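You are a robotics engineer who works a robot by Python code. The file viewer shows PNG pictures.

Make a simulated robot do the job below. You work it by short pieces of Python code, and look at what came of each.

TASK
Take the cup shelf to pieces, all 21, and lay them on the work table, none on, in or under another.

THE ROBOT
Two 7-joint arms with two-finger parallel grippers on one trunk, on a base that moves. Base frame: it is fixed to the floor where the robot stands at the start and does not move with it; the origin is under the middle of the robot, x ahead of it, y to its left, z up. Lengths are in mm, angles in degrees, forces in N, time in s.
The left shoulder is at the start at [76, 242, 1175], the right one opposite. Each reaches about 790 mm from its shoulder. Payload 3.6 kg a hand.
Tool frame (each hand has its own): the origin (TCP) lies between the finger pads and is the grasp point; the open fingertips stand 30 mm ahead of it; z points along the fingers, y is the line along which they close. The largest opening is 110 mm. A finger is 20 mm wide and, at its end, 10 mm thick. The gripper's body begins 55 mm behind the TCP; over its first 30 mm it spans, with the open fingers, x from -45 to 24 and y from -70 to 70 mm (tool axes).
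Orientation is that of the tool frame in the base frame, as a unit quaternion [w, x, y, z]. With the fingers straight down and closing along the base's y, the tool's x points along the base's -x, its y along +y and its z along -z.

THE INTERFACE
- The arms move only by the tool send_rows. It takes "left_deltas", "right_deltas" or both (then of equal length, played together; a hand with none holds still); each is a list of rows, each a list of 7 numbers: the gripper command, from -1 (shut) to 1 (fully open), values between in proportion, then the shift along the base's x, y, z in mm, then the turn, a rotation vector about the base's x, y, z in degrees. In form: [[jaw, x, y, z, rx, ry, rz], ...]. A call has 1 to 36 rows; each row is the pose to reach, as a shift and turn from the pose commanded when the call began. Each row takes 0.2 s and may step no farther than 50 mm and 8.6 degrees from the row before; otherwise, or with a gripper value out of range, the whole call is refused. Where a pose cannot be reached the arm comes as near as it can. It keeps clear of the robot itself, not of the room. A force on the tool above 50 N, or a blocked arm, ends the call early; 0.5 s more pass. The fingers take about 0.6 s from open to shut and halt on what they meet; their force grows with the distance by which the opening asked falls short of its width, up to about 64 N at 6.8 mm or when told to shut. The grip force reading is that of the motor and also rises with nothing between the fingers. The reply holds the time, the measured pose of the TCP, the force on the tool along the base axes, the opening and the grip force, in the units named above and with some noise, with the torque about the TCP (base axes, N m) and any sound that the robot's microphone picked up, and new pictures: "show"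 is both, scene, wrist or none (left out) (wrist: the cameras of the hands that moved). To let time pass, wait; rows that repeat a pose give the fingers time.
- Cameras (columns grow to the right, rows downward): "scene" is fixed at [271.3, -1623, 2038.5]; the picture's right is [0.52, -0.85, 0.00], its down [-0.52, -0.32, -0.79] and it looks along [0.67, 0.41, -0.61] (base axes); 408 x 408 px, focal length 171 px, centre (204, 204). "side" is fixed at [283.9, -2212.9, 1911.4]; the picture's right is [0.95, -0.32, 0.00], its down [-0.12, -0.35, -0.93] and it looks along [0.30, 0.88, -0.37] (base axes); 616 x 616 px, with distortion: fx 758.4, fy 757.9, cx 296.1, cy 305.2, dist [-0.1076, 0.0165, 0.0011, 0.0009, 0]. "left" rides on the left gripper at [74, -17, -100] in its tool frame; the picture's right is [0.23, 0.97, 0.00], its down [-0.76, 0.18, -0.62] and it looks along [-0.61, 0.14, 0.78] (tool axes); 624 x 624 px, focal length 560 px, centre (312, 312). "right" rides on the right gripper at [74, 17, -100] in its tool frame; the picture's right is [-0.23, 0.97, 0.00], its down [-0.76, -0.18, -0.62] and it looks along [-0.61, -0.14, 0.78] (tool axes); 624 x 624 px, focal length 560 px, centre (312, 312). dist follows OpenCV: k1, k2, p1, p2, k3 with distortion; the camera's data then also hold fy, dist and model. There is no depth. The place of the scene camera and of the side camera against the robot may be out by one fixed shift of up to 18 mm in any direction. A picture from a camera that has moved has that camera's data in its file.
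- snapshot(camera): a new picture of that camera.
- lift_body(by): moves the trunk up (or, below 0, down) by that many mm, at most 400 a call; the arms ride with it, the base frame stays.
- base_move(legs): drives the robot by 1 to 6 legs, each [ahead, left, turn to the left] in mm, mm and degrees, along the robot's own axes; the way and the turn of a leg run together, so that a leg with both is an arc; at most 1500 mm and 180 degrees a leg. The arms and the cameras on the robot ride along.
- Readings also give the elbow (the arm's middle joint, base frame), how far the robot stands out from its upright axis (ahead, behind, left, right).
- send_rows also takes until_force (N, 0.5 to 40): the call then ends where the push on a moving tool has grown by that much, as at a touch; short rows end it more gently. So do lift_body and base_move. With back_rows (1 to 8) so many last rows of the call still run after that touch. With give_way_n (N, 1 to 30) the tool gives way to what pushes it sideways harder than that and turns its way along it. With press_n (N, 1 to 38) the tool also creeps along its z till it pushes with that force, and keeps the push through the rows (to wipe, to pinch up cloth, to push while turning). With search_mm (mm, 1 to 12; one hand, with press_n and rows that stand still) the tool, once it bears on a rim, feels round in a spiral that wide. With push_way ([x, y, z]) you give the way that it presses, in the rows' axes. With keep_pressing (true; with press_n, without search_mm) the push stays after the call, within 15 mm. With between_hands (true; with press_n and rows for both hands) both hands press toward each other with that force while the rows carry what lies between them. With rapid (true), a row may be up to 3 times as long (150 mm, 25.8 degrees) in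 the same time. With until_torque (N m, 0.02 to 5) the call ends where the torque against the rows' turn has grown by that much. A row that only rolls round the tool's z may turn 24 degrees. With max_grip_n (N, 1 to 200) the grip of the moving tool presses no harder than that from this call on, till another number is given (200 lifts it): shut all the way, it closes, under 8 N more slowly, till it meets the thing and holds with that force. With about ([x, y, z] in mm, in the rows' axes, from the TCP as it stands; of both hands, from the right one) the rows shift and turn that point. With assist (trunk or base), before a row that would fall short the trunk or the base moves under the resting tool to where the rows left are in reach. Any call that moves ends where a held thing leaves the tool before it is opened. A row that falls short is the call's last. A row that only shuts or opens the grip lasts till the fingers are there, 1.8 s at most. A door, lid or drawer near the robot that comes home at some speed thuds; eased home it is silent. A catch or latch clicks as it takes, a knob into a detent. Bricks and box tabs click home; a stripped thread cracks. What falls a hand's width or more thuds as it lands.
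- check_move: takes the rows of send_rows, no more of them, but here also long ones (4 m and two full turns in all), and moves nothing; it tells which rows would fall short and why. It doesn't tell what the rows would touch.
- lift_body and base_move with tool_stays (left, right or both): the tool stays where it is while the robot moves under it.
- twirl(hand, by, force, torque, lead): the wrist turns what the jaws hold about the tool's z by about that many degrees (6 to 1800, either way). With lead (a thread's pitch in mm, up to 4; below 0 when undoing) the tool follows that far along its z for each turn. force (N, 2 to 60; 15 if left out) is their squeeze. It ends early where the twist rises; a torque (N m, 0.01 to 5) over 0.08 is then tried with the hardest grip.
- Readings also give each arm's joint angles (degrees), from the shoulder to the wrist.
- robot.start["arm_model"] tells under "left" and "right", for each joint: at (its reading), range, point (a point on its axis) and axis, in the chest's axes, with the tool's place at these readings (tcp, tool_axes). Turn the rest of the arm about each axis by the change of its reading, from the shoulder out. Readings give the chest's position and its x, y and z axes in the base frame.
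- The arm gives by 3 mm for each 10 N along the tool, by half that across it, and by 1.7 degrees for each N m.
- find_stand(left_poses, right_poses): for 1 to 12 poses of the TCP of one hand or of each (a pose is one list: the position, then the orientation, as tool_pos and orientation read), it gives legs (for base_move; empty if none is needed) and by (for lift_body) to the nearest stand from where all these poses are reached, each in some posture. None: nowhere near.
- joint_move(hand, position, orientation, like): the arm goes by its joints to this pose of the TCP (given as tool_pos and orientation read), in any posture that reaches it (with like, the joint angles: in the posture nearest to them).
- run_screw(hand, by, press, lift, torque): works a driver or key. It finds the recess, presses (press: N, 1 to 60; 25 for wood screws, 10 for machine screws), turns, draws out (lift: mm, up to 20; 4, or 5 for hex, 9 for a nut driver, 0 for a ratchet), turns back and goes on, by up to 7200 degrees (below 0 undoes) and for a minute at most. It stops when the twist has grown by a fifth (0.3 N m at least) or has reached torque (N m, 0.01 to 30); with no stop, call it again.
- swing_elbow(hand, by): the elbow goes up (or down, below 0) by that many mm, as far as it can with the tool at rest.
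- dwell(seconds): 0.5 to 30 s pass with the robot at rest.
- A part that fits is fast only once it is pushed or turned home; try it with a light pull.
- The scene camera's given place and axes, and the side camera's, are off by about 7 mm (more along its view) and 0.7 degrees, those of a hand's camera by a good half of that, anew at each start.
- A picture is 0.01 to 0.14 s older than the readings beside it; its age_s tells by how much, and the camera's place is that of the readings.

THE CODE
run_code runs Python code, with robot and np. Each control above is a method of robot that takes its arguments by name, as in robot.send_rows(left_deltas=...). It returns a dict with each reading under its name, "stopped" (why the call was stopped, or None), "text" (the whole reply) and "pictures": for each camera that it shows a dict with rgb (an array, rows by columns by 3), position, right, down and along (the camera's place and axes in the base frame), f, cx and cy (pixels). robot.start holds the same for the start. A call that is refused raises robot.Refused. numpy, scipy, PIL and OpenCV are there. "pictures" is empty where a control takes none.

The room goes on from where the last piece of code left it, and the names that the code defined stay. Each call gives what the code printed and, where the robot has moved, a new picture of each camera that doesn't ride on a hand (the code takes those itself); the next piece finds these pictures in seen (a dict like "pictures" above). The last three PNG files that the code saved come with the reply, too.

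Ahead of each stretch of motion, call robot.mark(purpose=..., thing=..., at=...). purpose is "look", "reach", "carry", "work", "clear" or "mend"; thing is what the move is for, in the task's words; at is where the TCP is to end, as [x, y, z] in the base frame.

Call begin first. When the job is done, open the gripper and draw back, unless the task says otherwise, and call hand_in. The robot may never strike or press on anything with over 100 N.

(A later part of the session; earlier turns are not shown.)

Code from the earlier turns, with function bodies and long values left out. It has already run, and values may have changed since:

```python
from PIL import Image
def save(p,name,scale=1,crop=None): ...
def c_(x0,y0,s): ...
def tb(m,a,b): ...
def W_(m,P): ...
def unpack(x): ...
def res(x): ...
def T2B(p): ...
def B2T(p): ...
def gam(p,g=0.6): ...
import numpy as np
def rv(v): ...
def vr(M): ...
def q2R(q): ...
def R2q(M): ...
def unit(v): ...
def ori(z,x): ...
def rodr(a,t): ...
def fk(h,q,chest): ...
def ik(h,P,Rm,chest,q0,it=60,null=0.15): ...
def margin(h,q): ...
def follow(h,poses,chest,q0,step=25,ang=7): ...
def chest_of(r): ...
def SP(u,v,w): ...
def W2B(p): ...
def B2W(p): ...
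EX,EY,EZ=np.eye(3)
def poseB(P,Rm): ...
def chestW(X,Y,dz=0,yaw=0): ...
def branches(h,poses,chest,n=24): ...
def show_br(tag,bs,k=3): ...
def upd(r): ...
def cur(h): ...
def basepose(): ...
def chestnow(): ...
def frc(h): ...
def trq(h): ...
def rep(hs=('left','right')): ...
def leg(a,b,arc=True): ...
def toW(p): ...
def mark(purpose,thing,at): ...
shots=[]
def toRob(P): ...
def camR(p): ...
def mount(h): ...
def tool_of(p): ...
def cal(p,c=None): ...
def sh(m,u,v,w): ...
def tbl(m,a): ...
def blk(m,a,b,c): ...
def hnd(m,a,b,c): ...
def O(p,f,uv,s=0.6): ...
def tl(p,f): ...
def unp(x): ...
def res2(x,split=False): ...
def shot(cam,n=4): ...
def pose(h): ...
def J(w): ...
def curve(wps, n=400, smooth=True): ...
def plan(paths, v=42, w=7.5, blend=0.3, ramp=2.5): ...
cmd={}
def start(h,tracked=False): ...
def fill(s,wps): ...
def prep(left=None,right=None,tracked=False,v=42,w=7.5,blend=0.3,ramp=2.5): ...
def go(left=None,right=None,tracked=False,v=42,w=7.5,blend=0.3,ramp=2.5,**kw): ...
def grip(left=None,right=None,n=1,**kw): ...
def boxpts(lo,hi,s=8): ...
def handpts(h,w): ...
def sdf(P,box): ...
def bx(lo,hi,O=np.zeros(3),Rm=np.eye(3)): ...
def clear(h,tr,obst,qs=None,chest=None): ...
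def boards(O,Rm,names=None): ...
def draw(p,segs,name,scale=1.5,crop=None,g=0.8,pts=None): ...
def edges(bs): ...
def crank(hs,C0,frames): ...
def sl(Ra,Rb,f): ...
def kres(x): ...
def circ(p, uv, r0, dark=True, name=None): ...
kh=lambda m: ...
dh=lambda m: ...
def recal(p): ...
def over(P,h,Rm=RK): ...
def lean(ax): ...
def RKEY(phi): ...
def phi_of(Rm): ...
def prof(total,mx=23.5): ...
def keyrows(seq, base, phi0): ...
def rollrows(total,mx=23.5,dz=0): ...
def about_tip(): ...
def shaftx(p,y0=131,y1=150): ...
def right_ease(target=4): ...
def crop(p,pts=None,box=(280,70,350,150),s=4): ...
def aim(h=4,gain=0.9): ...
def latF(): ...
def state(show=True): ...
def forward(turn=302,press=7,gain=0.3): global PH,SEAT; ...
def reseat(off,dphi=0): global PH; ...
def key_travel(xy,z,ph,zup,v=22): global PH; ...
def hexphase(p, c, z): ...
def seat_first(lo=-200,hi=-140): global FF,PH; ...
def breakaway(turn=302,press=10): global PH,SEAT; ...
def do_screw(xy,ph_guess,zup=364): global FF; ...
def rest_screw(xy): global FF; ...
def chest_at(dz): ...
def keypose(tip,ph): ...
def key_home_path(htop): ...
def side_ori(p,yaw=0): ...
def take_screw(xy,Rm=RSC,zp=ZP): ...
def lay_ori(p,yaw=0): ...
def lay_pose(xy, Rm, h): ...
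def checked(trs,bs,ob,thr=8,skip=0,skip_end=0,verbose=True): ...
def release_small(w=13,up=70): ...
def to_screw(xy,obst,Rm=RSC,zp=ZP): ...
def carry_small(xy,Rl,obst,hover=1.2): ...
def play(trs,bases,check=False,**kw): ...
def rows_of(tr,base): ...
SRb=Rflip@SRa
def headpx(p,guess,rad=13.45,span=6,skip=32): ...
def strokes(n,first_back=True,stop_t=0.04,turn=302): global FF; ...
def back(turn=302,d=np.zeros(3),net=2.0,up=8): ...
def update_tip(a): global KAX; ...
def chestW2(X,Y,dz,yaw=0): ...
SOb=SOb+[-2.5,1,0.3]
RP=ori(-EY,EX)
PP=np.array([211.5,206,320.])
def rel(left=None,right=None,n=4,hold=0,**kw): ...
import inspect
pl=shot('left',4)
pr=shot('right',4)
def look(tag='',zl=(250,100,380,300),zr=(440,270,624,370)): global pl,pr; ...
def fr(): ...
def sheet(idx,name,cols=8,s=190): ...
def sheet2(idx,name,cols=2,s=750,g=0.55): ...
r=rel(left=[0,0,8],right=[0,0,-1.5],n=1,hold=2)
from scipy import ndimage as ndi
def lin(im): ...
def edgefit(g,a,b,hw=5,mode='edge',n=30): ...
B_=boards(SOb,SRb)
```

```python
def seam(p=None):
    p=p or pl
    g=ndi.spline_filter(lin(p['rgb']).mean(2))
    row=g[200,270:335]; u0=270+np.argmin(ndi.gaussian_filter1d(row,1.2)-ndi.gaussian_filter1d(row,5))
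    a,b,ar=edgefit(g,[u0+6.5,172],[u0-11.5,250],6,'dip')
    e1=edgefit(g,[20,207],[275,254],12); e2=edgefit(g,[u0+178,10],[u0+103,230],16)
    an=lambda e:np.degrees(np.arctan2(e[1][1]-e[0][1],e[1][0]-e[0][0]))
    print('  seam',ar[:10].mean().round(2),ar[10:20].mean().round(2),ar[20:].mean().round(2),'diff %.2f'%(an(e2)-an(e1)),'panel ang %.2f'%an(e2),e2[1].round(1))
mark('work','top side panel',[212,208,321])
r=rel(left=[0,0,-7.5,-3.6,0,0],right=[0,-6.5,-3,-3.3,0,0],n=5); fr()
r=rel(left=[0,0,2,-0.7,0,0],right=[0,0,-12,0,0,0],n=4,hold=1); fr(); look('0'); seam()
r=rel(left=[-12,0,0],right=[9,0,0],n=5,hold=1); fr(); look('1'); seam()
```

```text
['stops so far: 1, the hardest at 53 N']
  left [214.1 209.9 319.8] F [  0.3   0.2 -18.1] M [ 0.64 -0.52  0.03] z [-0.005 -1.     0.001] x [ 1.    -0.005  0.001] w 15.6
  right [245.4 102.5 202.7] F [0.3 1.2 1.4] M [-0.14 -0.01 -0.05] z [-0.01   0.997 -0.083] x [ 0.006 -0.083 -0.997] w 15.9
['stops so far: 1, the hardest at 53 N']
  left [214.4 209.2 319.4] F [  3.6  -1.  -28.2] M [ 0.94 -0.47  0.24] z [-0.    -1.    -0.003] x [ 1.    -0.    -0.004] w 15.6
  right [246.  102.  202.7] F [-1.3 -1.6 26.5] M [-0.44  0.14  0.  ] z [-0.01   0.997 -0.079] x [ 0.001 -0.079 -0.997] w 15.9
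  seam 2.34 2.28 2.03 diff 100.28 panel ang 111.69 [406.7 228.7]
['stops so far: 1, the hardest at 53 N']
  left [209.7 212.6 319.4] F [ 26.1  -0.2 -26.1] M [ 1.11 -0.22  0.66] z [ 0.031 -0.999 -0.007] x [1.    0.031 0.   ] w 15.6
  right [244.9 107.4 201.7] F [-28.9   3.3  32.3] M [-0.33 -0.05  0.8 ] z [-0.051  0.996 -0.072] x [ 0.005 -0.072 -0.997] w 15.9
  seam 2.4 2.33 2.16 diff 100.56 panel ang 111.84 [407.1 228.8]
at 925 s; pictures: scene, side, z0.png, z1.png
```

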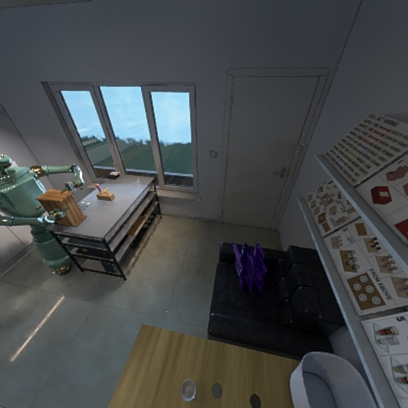

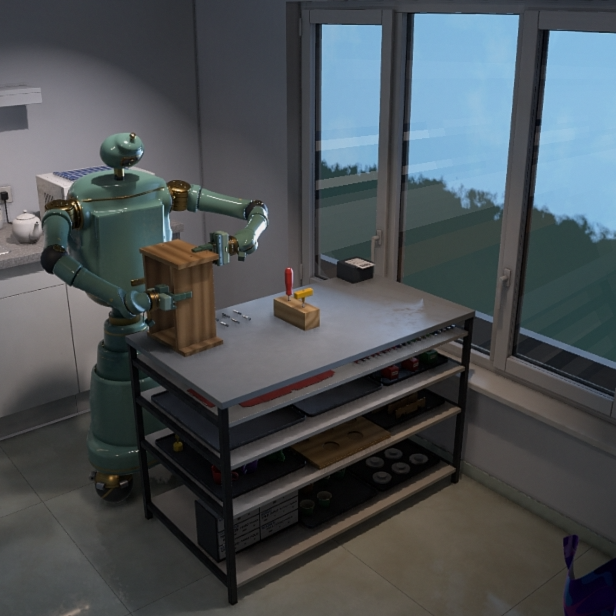

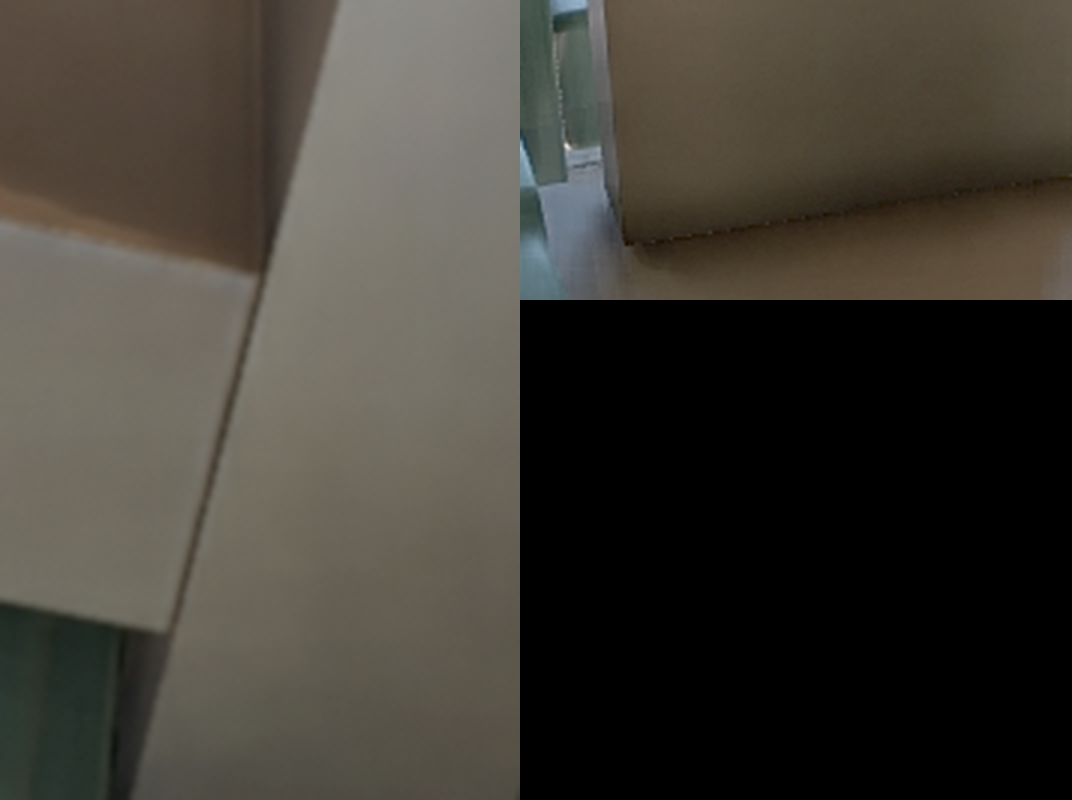

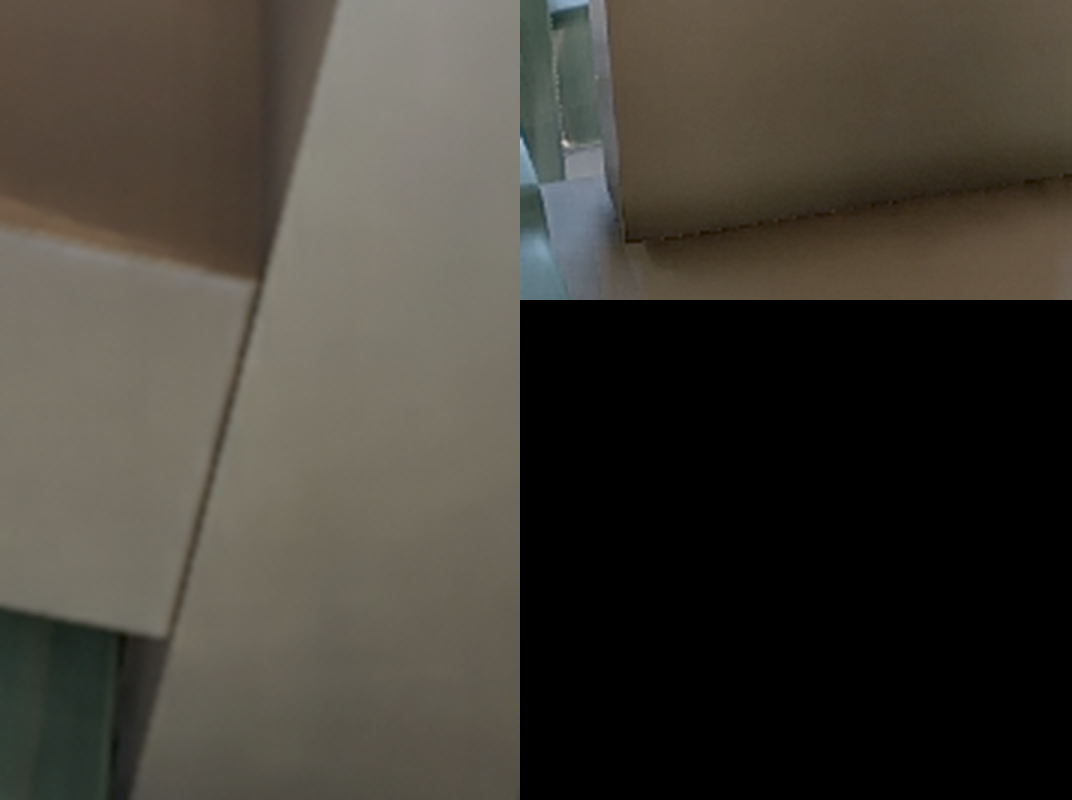

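```python
r=rel(left=[12,0,3.5],right=[-9,0,-3.5],n=4,hold=1); fr(); look('0'); seam()
r=rel(left=[11,0,0],right=[-7,0,0],n=4,hold=1); fr(); look('1'); seam()
```

```text
['stops so far: 1, the hardest at 53 N']
  left [213.8 208.6 323.1] F [  0.3  -1.1 -33. ] M [ 1.4  -0.39  0.13] z [-0.    -1.    -0.017] x [ 1.     0.    -0.003] w 15.6
  right [246.2 104.3 202.7] F [ 0.2  1.3 33.2] M [0.08 0.15 0.43] z [-0.023  0.998 -0.065] x [ 0.002 -0.065 -0.998] w 15.9
  seam 2.45 2.38 2.11 diff 100.77 panel ang 111.92 [407.3 228.9]
['stops so far: 1, the hardest at 53 N']
  left [217.3 208.3 321.9] F [-17.6  -0.4 -29.8] M [ 1.66 -0.46 -0.82] z [-0.04  -0.999 -0.023] x [ 0.999 -0.04  -0.003] w 15.6
  right [246.9 103.5 203.9] F [22.7  4.2 32.6] M [ 0.24  0.19 -0.64] z [ 0.019  0.998 -0.059] x [ 0.001 -0.059 -0.998] w 16.0
  seam 2.52 2.36 2.13 diff 100.84 panel ang 112.02 [407.8 228.7]
at 927 s; pictures: scene, side, z0.png, z1.png
```

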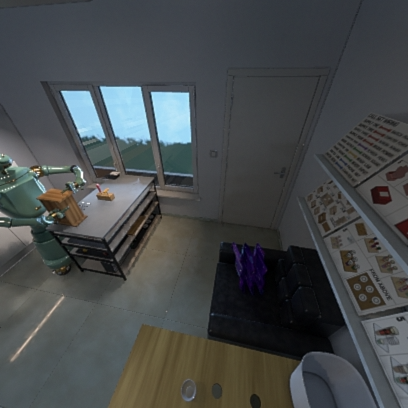

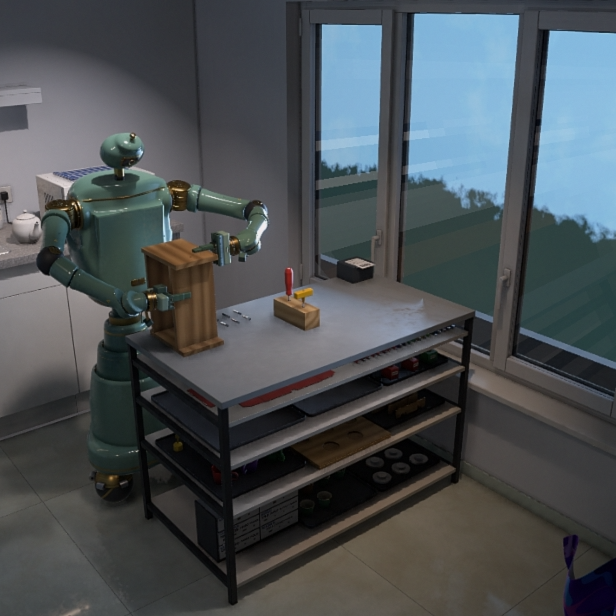

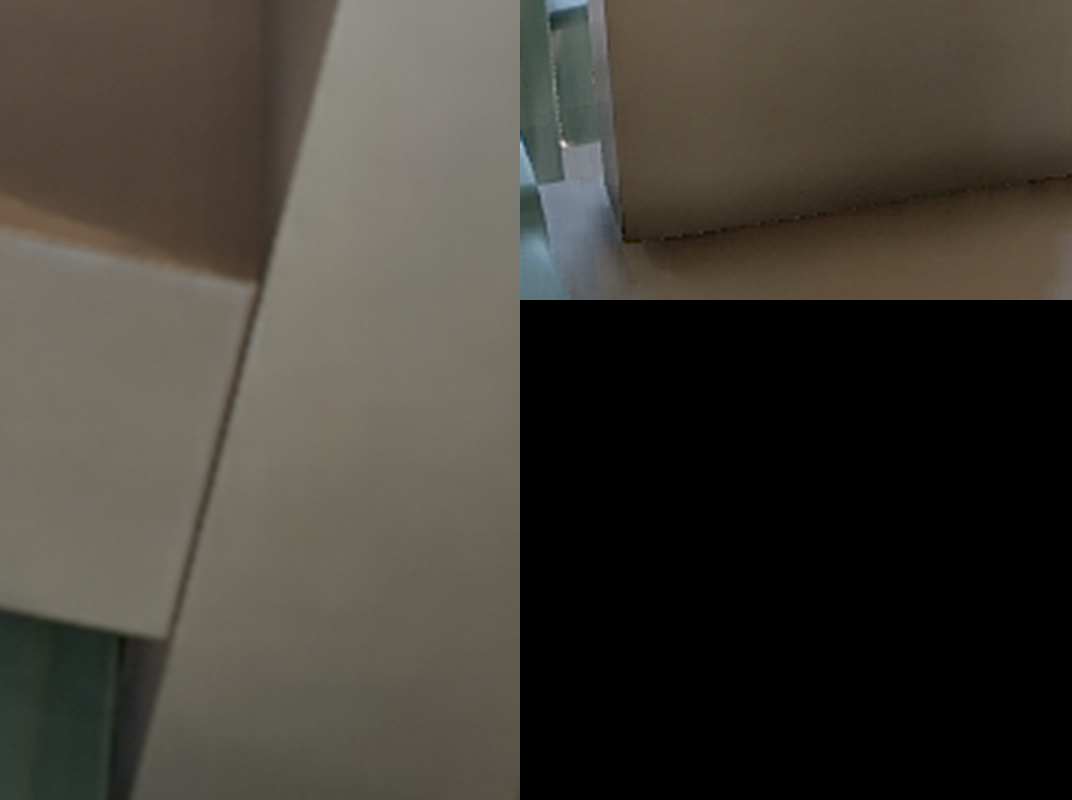

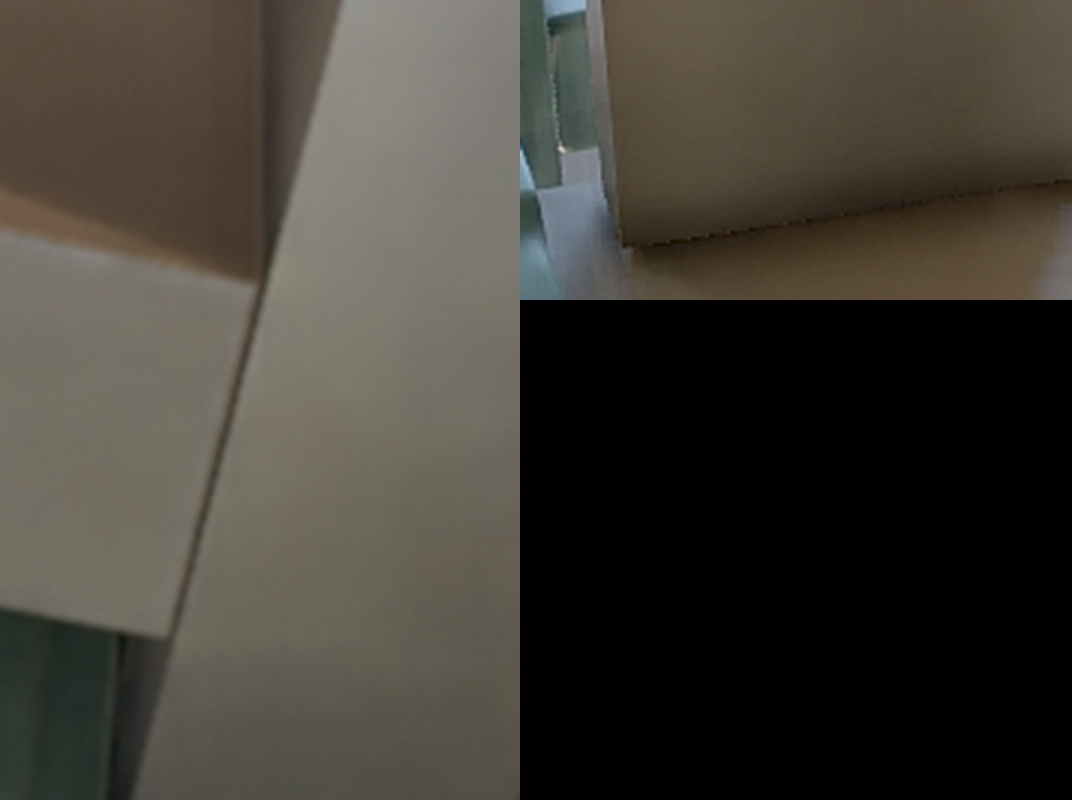

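```python
r=rel(left=[-11,0.5,4,-1.0,-0.8,0],right=[7,0,-3.5],n=4,hold=1); fr(); look('0'); seam()
if not r['stopped']:
    r=rel(left=[-5,0,0,0,-3.3,0],right=[4,0,0],n=4,hold=1); fr(); look('0'); seam()
if not r['stopped']:
    r=rel(left=[10,0,0,0,6.6,0],right=[-8,0,0],n=5,hold=1); fr(); look('0'); seam()
```

```text
['stops so far: 1, the hardest at 53 N']
  left [212.7 208.3 321.1] F [  4.5  -3.4 -43.6] M [ 1.85 -0.07 -0.16] z [-0.009 -1.    -0.018] x [ 1.    -0.009 -0.002] w 15.6
  right [245.4 102.8 202. ] F [-5.4  0.1 44.9] M [-0.23  0.09 -0.16] z [-0.01   0.998 -0.066] x [ 0.003 -0.066 -0.998] w 16.0
  seam 2.5 2.4 2.17 diff 100.67 panel ang 111.79 [407.  228.8]
['stops so far: 1, the hardest at 53 N']
  left [210.5 209.2 322. ] F [ 13.1  -4.4 -40. ] M [1.92 1.09 0.32] z [ 0.008 -1.    -0.02 ] x [1.    0.008 0.014] w 15.7
  right [245.8 106.3 201.1] F [-15.    3.2  43.8] M [-0.23  0.12  0.39] z [-0.031  0.997 -0.063] x [ 0.003 -0.063 -0.998] w 15.4
  seam 2.66 2.52 2.38 diff 100.42 panel ang 110.87 [404.7 228.7]
['stops so far: 1, the hardest at 53 N']
  left [215.  208.1 324.1] F [ -7.5  -2.7 -36.9] M [ 2.22 -1.25 -0.33] z [-0.014 -0.999 -0.029] x [ 1.    -0.014 -0.015] w 16.5
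  right [246.  104.5 202.3] F [10.6  6.8 39.2] M [ 0.08  0.2  -0.15] z [-0.004  0.998 -0.058] x [ 0.002 -0.058 -0.998] w 15.9
  seam 2.77 2.56 2.46 diff 101.12 panel ang 112.67 [410.  228.7]
at 931 s; pictures: scene, side, z0.png
```

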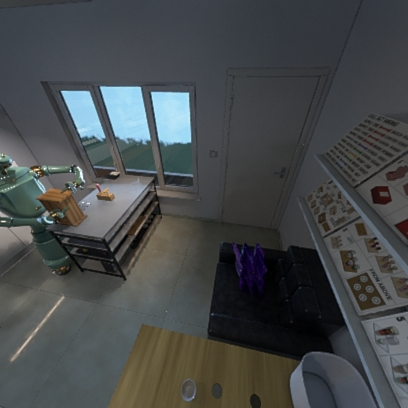

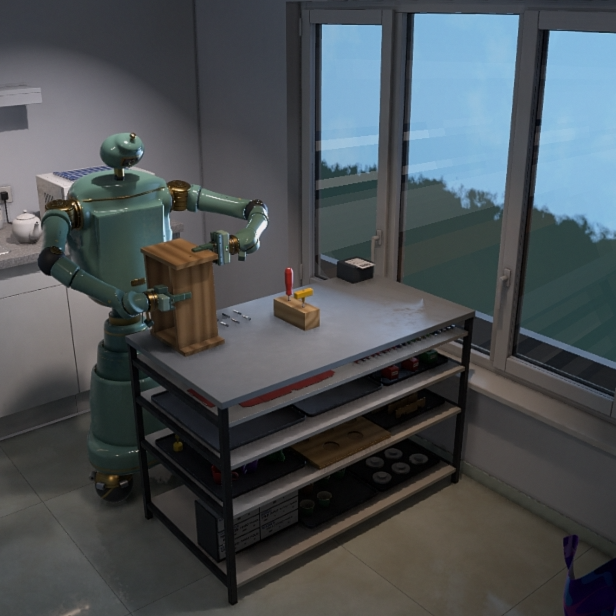

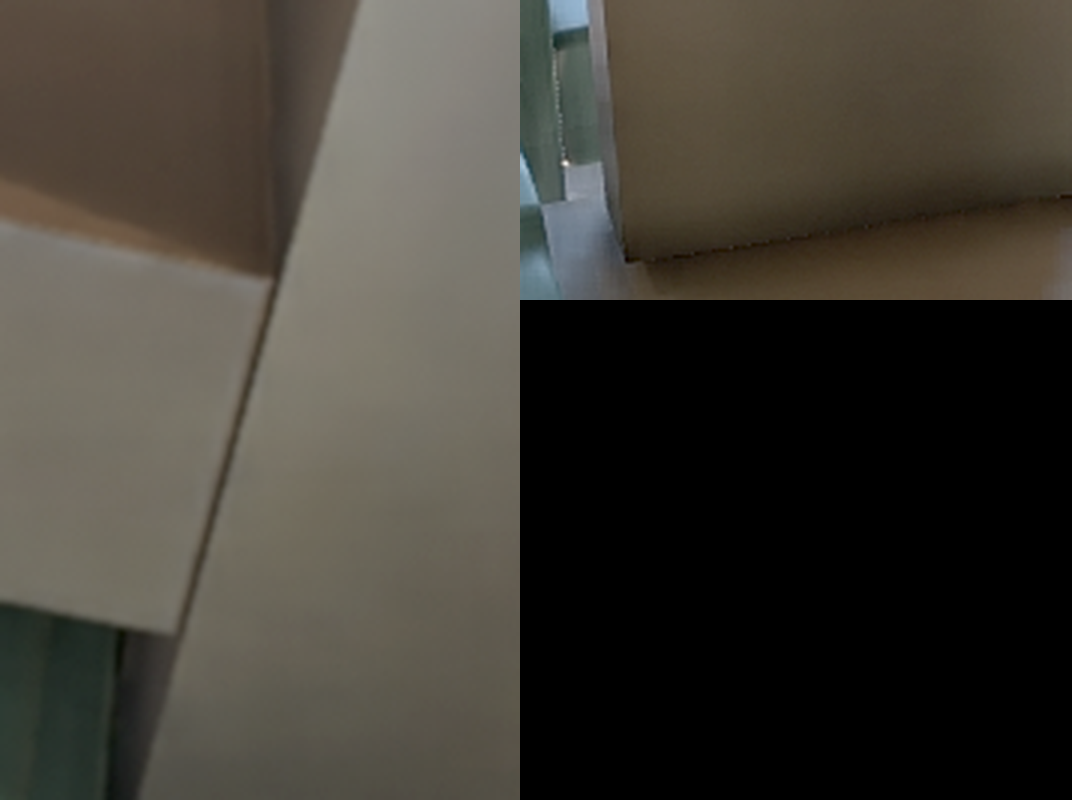

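```python
r=rel(left=[-4,-0.5,-15,2.8,-3.0,0],right=[3,0,2],n=5,hold=1); fr()
look('0'); seam()
for h in ('left','right'):
    t,R=cur(h); t2,R2=pose(h); print(h,t,t2,vr(R2@RP.T) if h=='left' else vr(R2@ori(EY,-EZ).T))
save(gam(pl,0.7),'l.png',1.5)
```

```text
['stops so far: 1, the hardest at 53 N']
  left [212.5 211.9 320.9] F [ 1.7  5.1 -2.5] M [ 0.75 -0.1  -0.32] z [-0.01  -1.    -0.022] x [ 1.   -0.01 -0.  ] w 15.5
  right [244.3 106.3 200.3] F [ 3.4  8.9 32.8] M [-0.11  0.14 -0.19] z [-0.008  0.997 -0.074] x [ 0.003 -0.074 -0.997] w 15.8
  seam 2.66 2.6 2.36 diff 100.55 panel ang 111.84 [407.2 228.9]
left [212.481 211.858 320.926] [211.647 210.607 322.863] [ 1.176  0.152 -0.73 ]
right [244.297 106.328 200.326] [245.433 109.489 202.041] [-4.103 -0.049  0.385]
at 933 s; pictures: scene, side, z0.png, l.png
```

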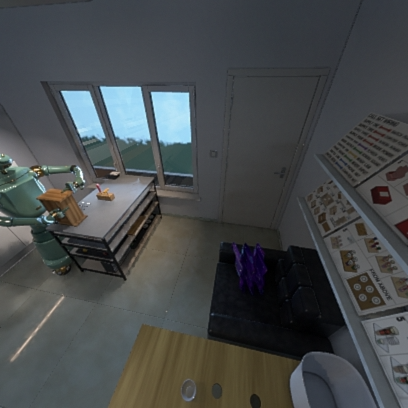

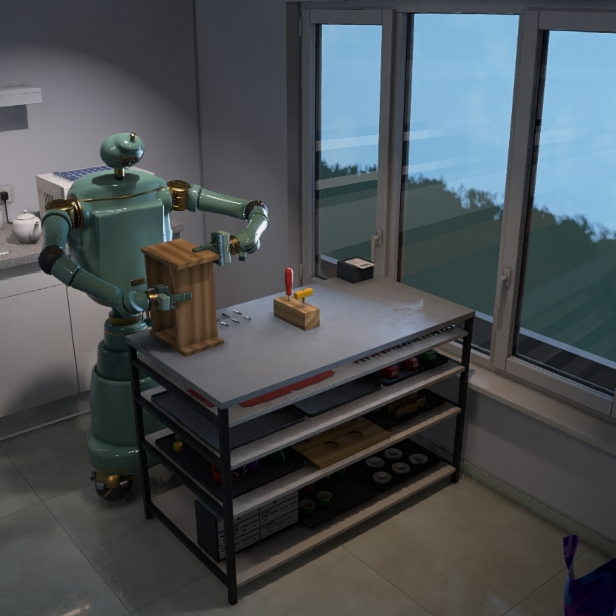

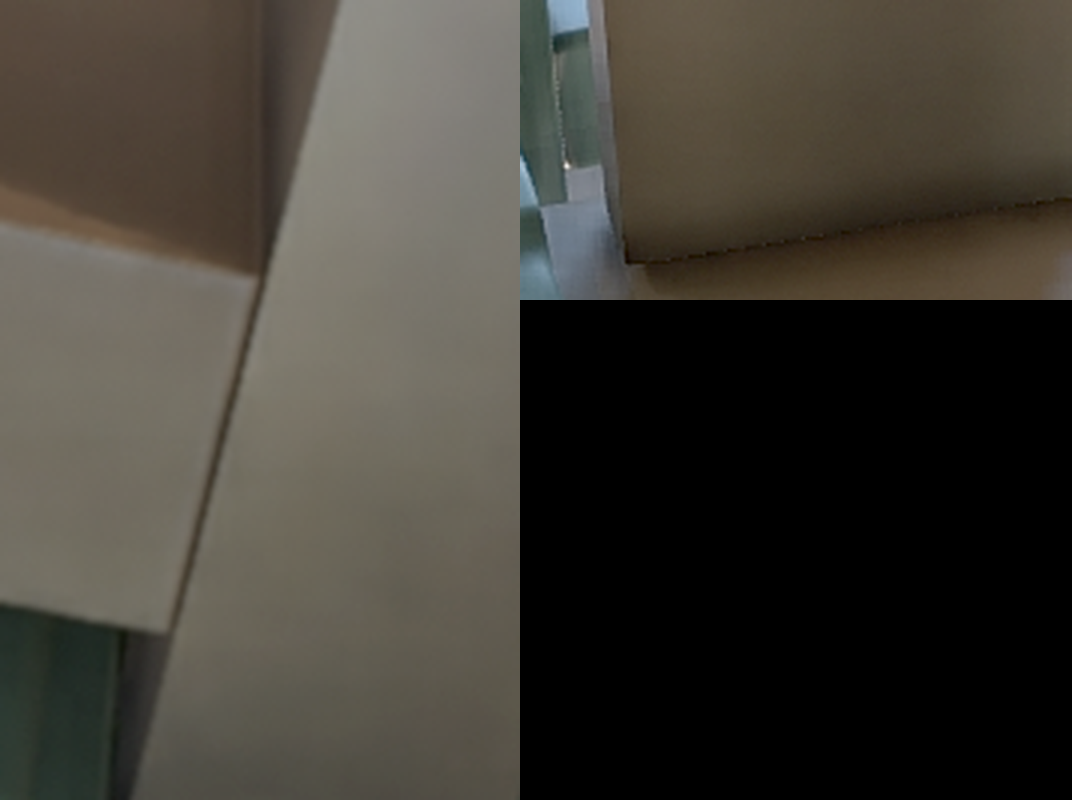

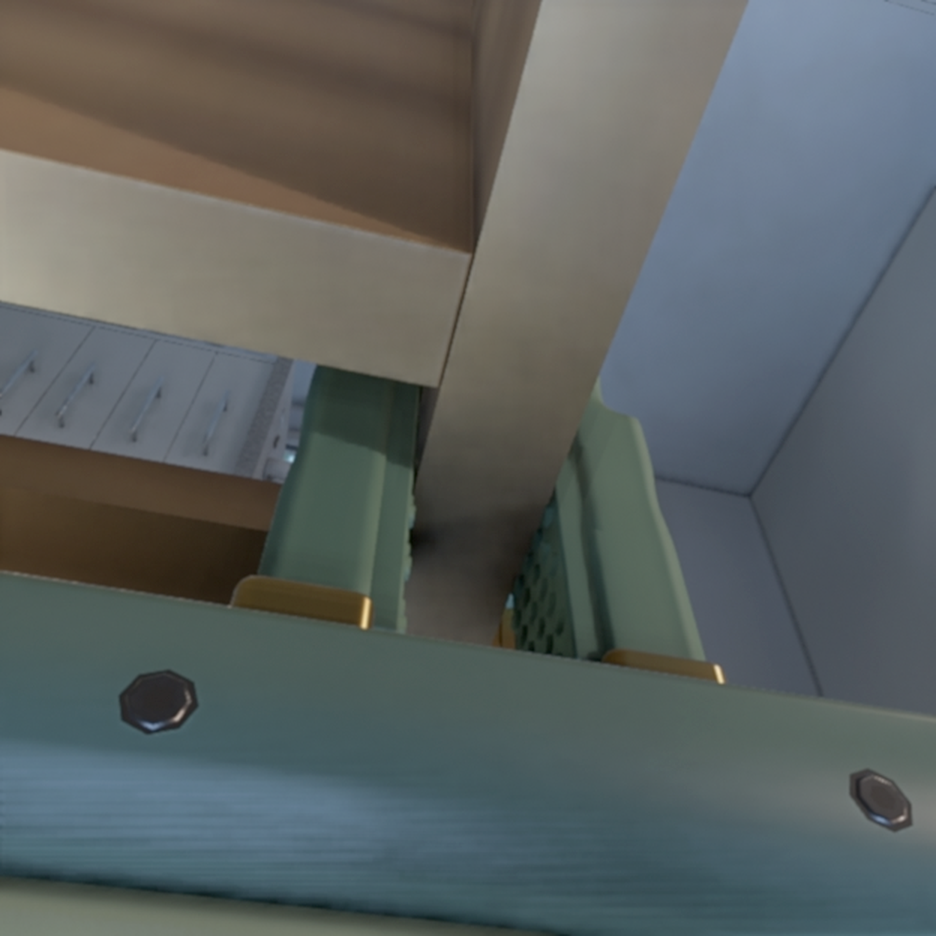

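```python
mark('reach','top side panel',[275,186,320])
r=rel(right=[1,3.5,0],left=[0,2,0],n=2)
grip(left=J(30),n=1)
t,R=pose('left'); print(t); fr()
ob={k:v for k,v in boards(SOb+[0,7,0],SRb).items()}
wl=[(np.array([213,272,320.5]),RP,J(34)),(np.array([250,284,320.5]),RP,J(36)),(np.array([274,276,320.5]),RP,J(36))]
trs,bs=prep(wl,v=30,ramp=2)
if checked(trs,bs,ob,thr=3,skip=0): play(trs,bs)
rep(); pl=shot('left',4)
draw(pl,edges(list(ob.values())),'l.png',1.5)
```

```text
['stops so far: 1, the hardest at 53 N']
[212.86  210.213 321.545]
  left [214.9 211.5 320.7] F [ 0.  -0.5  0.1] M [-0.03 -0.03 -0.01] z [-0.001 -1.    -0.003] x [ 1.    -0.001 -0.002] w 29.6
  right [243.4 112.3 200.5] F [ 2.5  9.7 32.2] M [-0.72  0.18 -0.15] z [-0.007  0.996 -0.088] x [ 0.002 -0.088 -0.996] w 15.8
left 7 margin 47 err 0.0 [ 72.  45. -68.  76. -38.  74. -21.] [(('finger', 'top'), 5.8, 2), (('finger', 'A'), 6.4, 0), (('finger', 'rail'), 14.8, 0), (('body', 'A'), 41.3, 0)]
t 937.9 stopped None base [-277.724  131.336   -0.012] chest [-237.217  130.774  421.326] {}
  left [276.171 275.647 312.326] z [-0.001, -1.0, 0.001] x [1.0, -0.001, 0.001] F [-0.068 -0.188 -0.7  ] M [-0.04, 0.03, -0.03] w 35.9 g 0.0 q [ 79.  46. -81.  74. -27.  73. -28.]
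  right [243.452 111.947 200.526] z [-0.004, 0.996, -0.086] x [0.002, -0.086, -0.996] F [ 2.467  9.209 31.   ] M [-0.69, 0.22, -0.21] w 15.8 g 63.8 q [  84.   31. -110.   77.    3.   53.   42.]
at 938 s; pictures: scene, side, l.png
```

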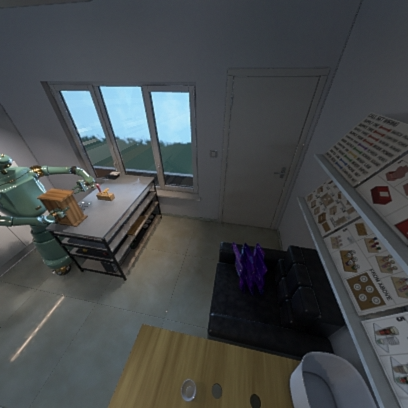

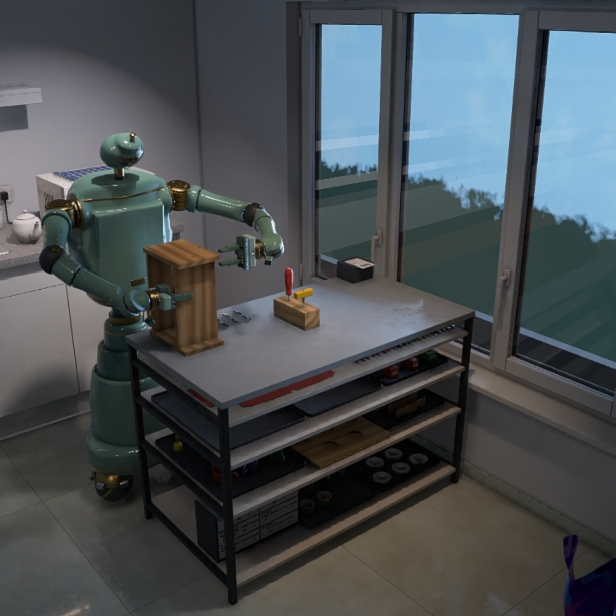

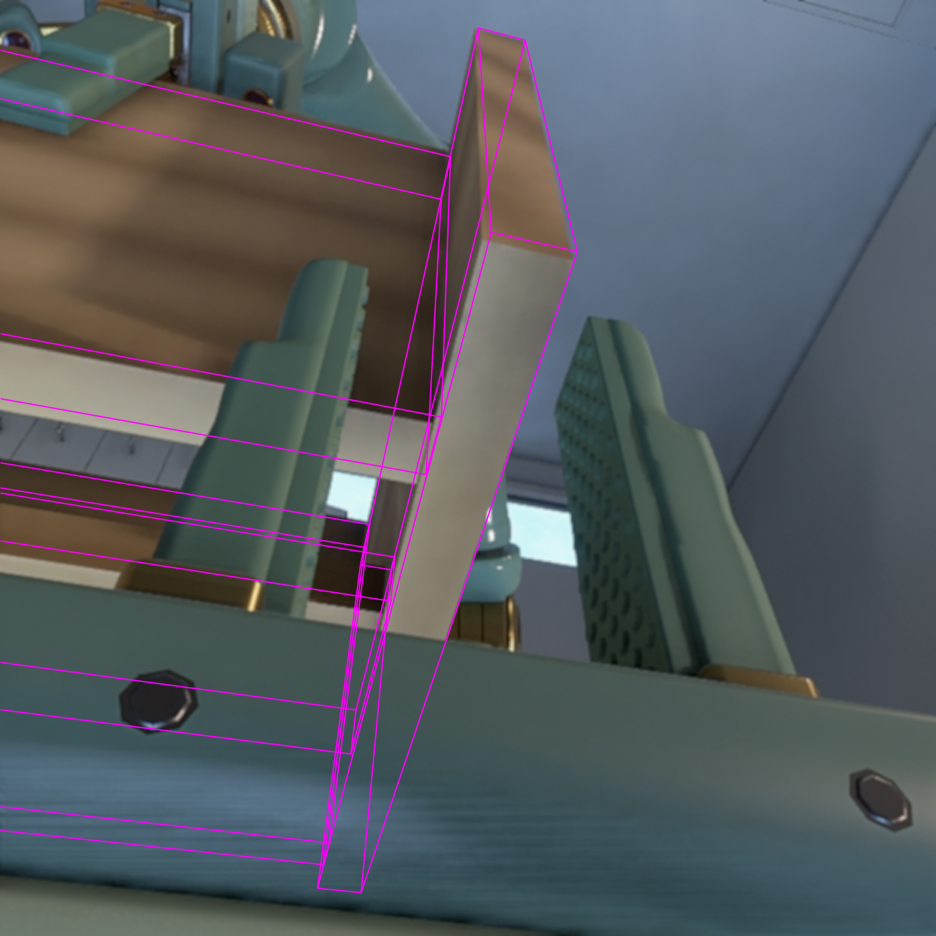

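```python
t,R=pose('left'); print(t,cur('left')[0],cmd['left'][0])
cmd['left']=(t.copy(),RP.copy())
SOb=SOb+[-0.5,8.5,0]
ob=boards(SOb,SRb)
PP=np.array([275.5,188,320.3])
wl=[(np.array([275.5,262,320.3]),RP,J(36)),(PP,RP,J(28))]
trs,bs=prep(wl,v=[20,28],ramp=2,blend=0.15)
if checked(trs,bs,ob,thr=2):
    r=play(trs,bs); fr(); print(pose('left')[0])
    pl=shot('left',4); draw(pl,edges(list(ob.values())),'l.png',1.5)
    grip(left=-1,n=1); fr()
```

```text
[273.878 275.129 312.166] [276.171 275.647 312.326] [274.  276.  320.5]
left 6 margin 59 err 0.0 [ 73.  36. -70.  78. -37.  61. -14.] [(('finger', 'A'), 6.1, 5), (('body', 'A'), 7.1, 5), (('body', 'top'), 8.5, 5), (('finger', 'top'), 17.3, 1)]
  left [277.9 190.1 319.1] F [ 0.4 -0.6  0.6] M [-0.01 -0.03  0.01] z [ 0.006 -1.    -0.004] x [1.    0.006 0.003] w 27.6
  right [243.5 111.9 200.5] F [ 2.2  8.6 30.7] M [-0.67  0.19 -0.22] z [-0.004  0.996 -0.085] x [ 0.003 -0.085 -0.996] w 15.8
[277.101 188.68  321.045]
  left [277.6 187.5 320.2] F [-0.7 -0.9 -2.7] M [-0.08  0.01 -0.05] z [ 0.007 -1.    -0.003] x [ 1.     0.007 -0.   ] w 15.9
  right [245.4 111.  199.9] F [ 0.5  9.2 31.3] M [-0.62  0.18 -0.36] z [-0.004  0.996 -0.084] x [ 0.003 -0.084 -0.996] w 15.8
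at 941 s; pictures: scene, side, l.png
```

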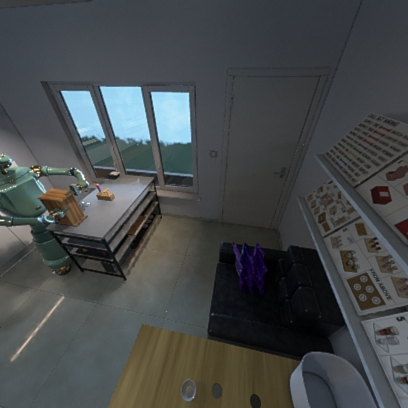

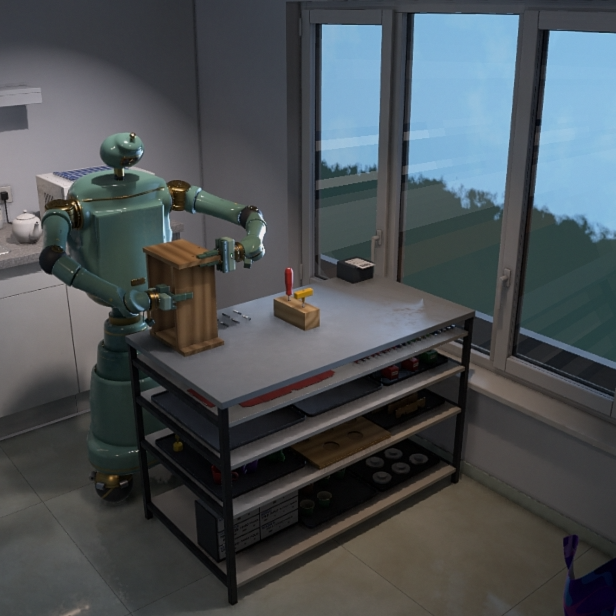

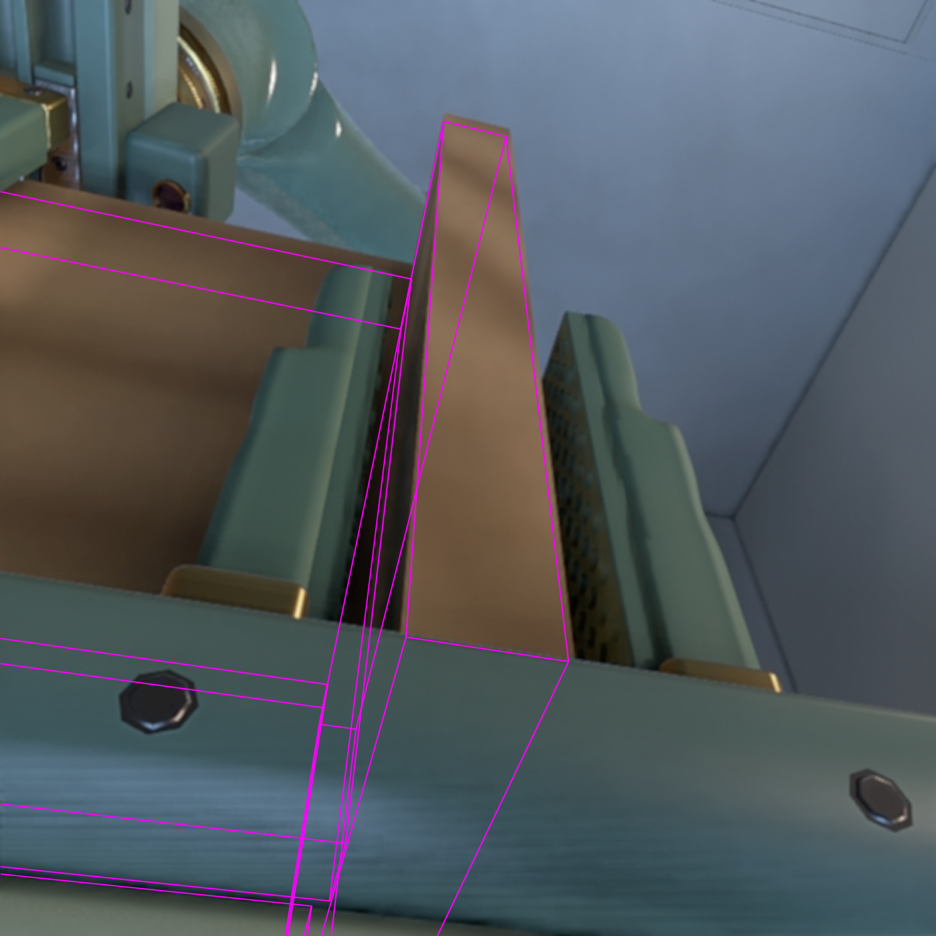

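```python
mark('work','top side panel',PP+[0,0,12])
def look2(tag='0',zl=(215,120,345,420),zr=(440,270,624,410)):
    global pl,pr
    pl=shot('left',4); pr=shot('right',4)
    a=Image.fromarray(gam(pl,0.5)['rgb']).crop(zl); a=a.resize((a.width*3,a.height*3),Image.LANCZOS)
    b=Image.fromarray(gam(pr,0.55)['rgb']).crop(zr); b=b.resize((b.width*3,b.height*3),Image.LANCZOS)
    im=Image.new('RGB',(a.width+b.width,max(a.height,b.height))); im.paste(a,(0,0)); im.paste(b,(a.width,0)); im.save('z%s.png'%tag)
look2('0')
r=rel(left=[0,0,11,-1.2,-2.0,0],right=[0,2,-3.5],n=6,hold=1); fr(); look2('1')
if not r['stopped']:
    d=np.clip((44-np.linalg.norm(frc('left')))/2.8,0,4); e=np.clip((45-np.linalg.norm(frc('right')))/2.8,-1,3)
    r=rel(left=[0,0,d,0,-1.0,0],right=[0,0,-e],n=4,hold=2); fr(); look2('2')
```

```text
['stops so far: 1, the hardest at 53 N']
  left [277.7 185.9 319. ] F [ -1.7  -4.6 -32.5] M [0.39 0.74 0.01] z [ 0.007 -1.    -0.006] x [1.    0.007 0.004] w 15.9
  right [244.7 110.7 200.2] F [-4.   1.8 43.8] M [-0.5   0.22 -0.23] z [-0.007  0.997 -0.078] x [ 0.001 -0.078 -0.997] w 15.9
['stops so far: 1, the hardest at 53 N']
  left [277.9 186.1 319.8] F [ -2.7  -5.5 -37.1] M [0.53 0.96 0.25] z [ 0.012 -1.    -0.009] x [1.    0.012 0.008] w 16.0
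  right [245.2 110.8 200.1] F [-2.6  1.9 43.2] M [-0.36  0.14 -0.09] z [-0.01   0.997 -0.071] x [ 0.002 -0.071 -0.997] w 15.8
at 944 s; pictures: scene, side, z0.png, z1.png, z2.png
```

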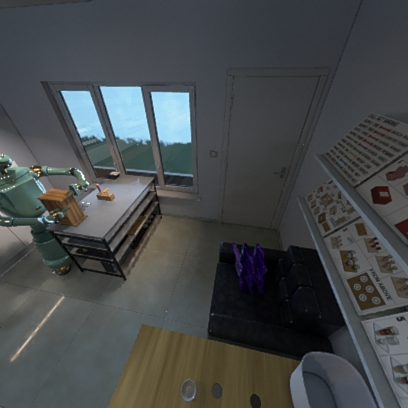

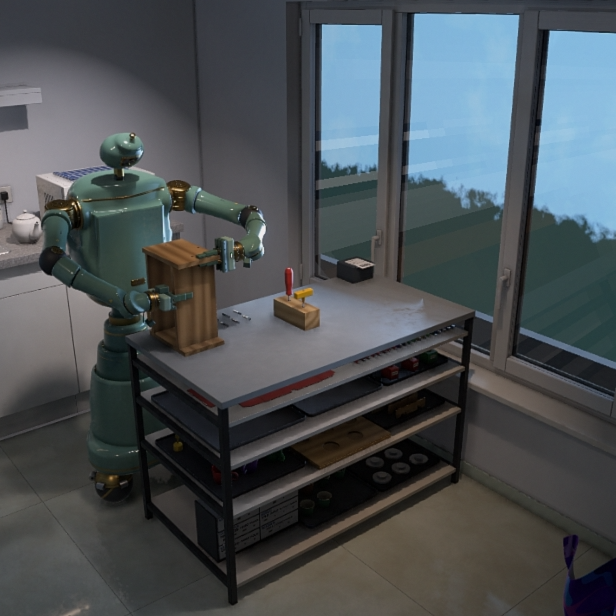

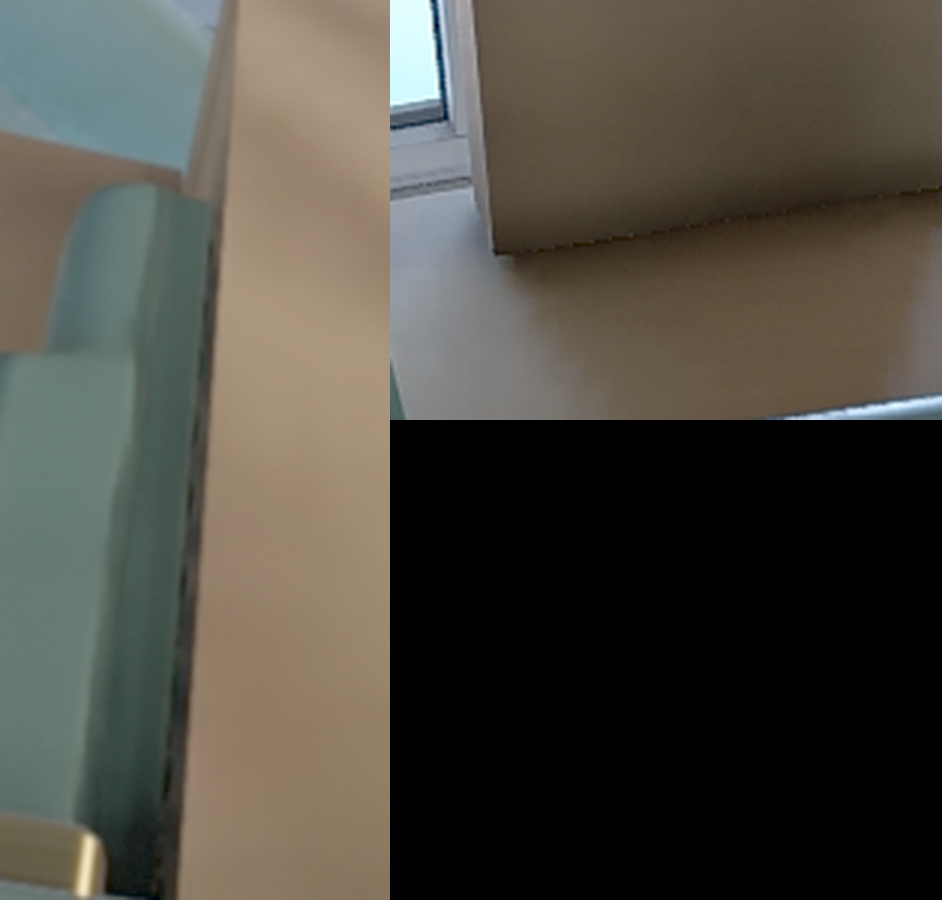

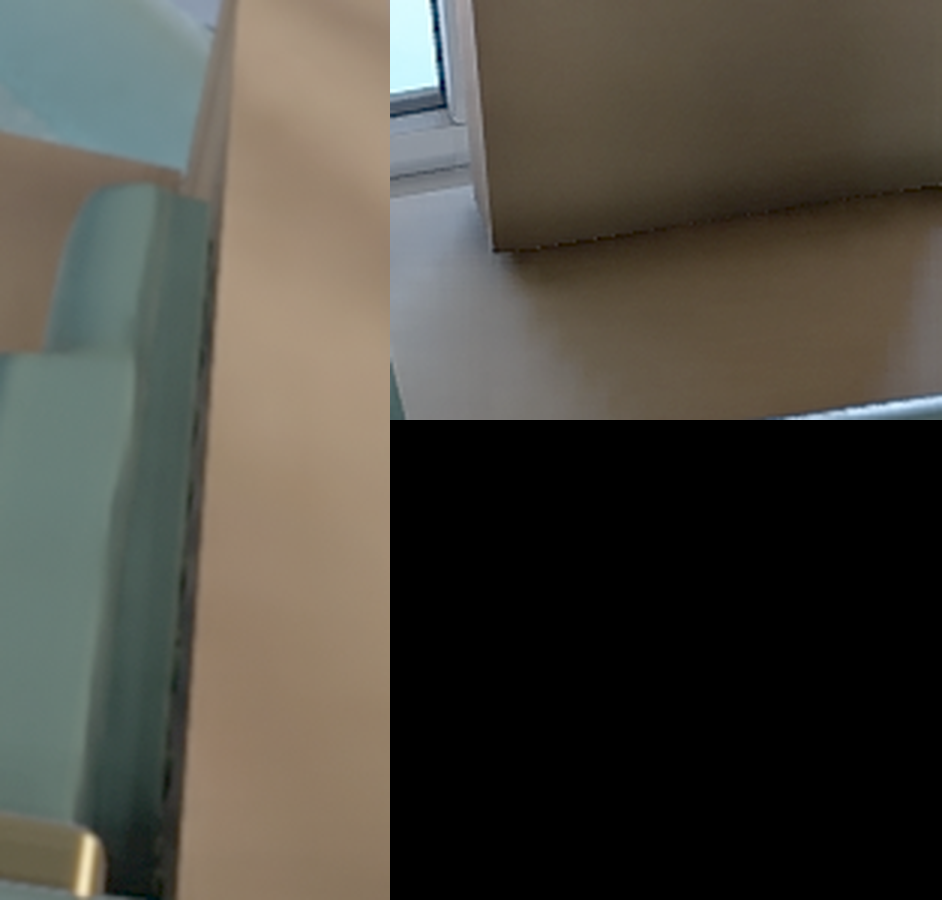

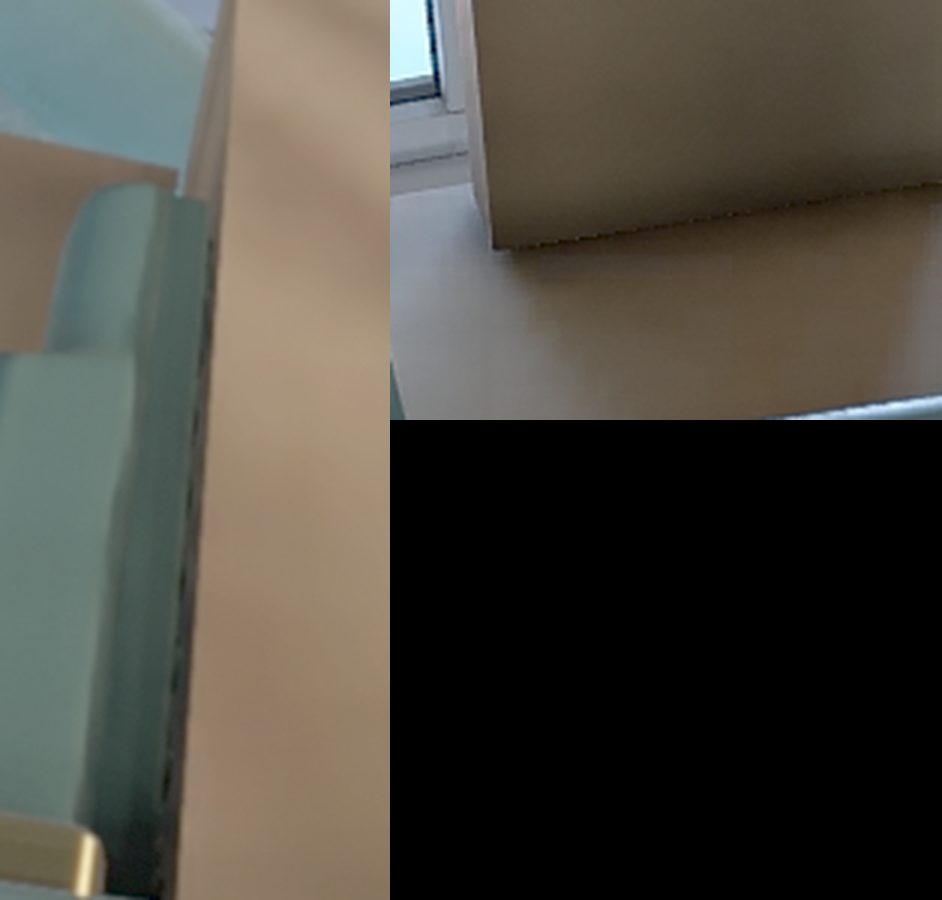

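```python
r=rel(left=[0,0,3,0,-0.8,0],right=[0,0,-0.5],n=4,hold=1); fr(); look2('0')
if not r['stopped'] and np.linalg.norm(frc('left'))<42.5:
    r=rel(left=[0,0,2.5,0,-0.7,0],n=4,hold=1); fr(); look2('1')
```

```text
['stops so far: 1, the hardest at 53 N']
  left [277.6 187.5 322.4] F [ -1.5  -5.2 -44.5] M [0.66 1.15 0.31] z [ 0.013 -1.    -0.012] x [1.    0.013 0.017] w 16.0
  right [246.  110.2 200.8] F [-3.2  2.6 44.1] M [-0.27  0.12 -0.05] z [-0.014  0.998 -0.065] x [ 0.005 -0.065 -0.998] w 15.9
at 945 s; pictures: scene, side, z0.png
```

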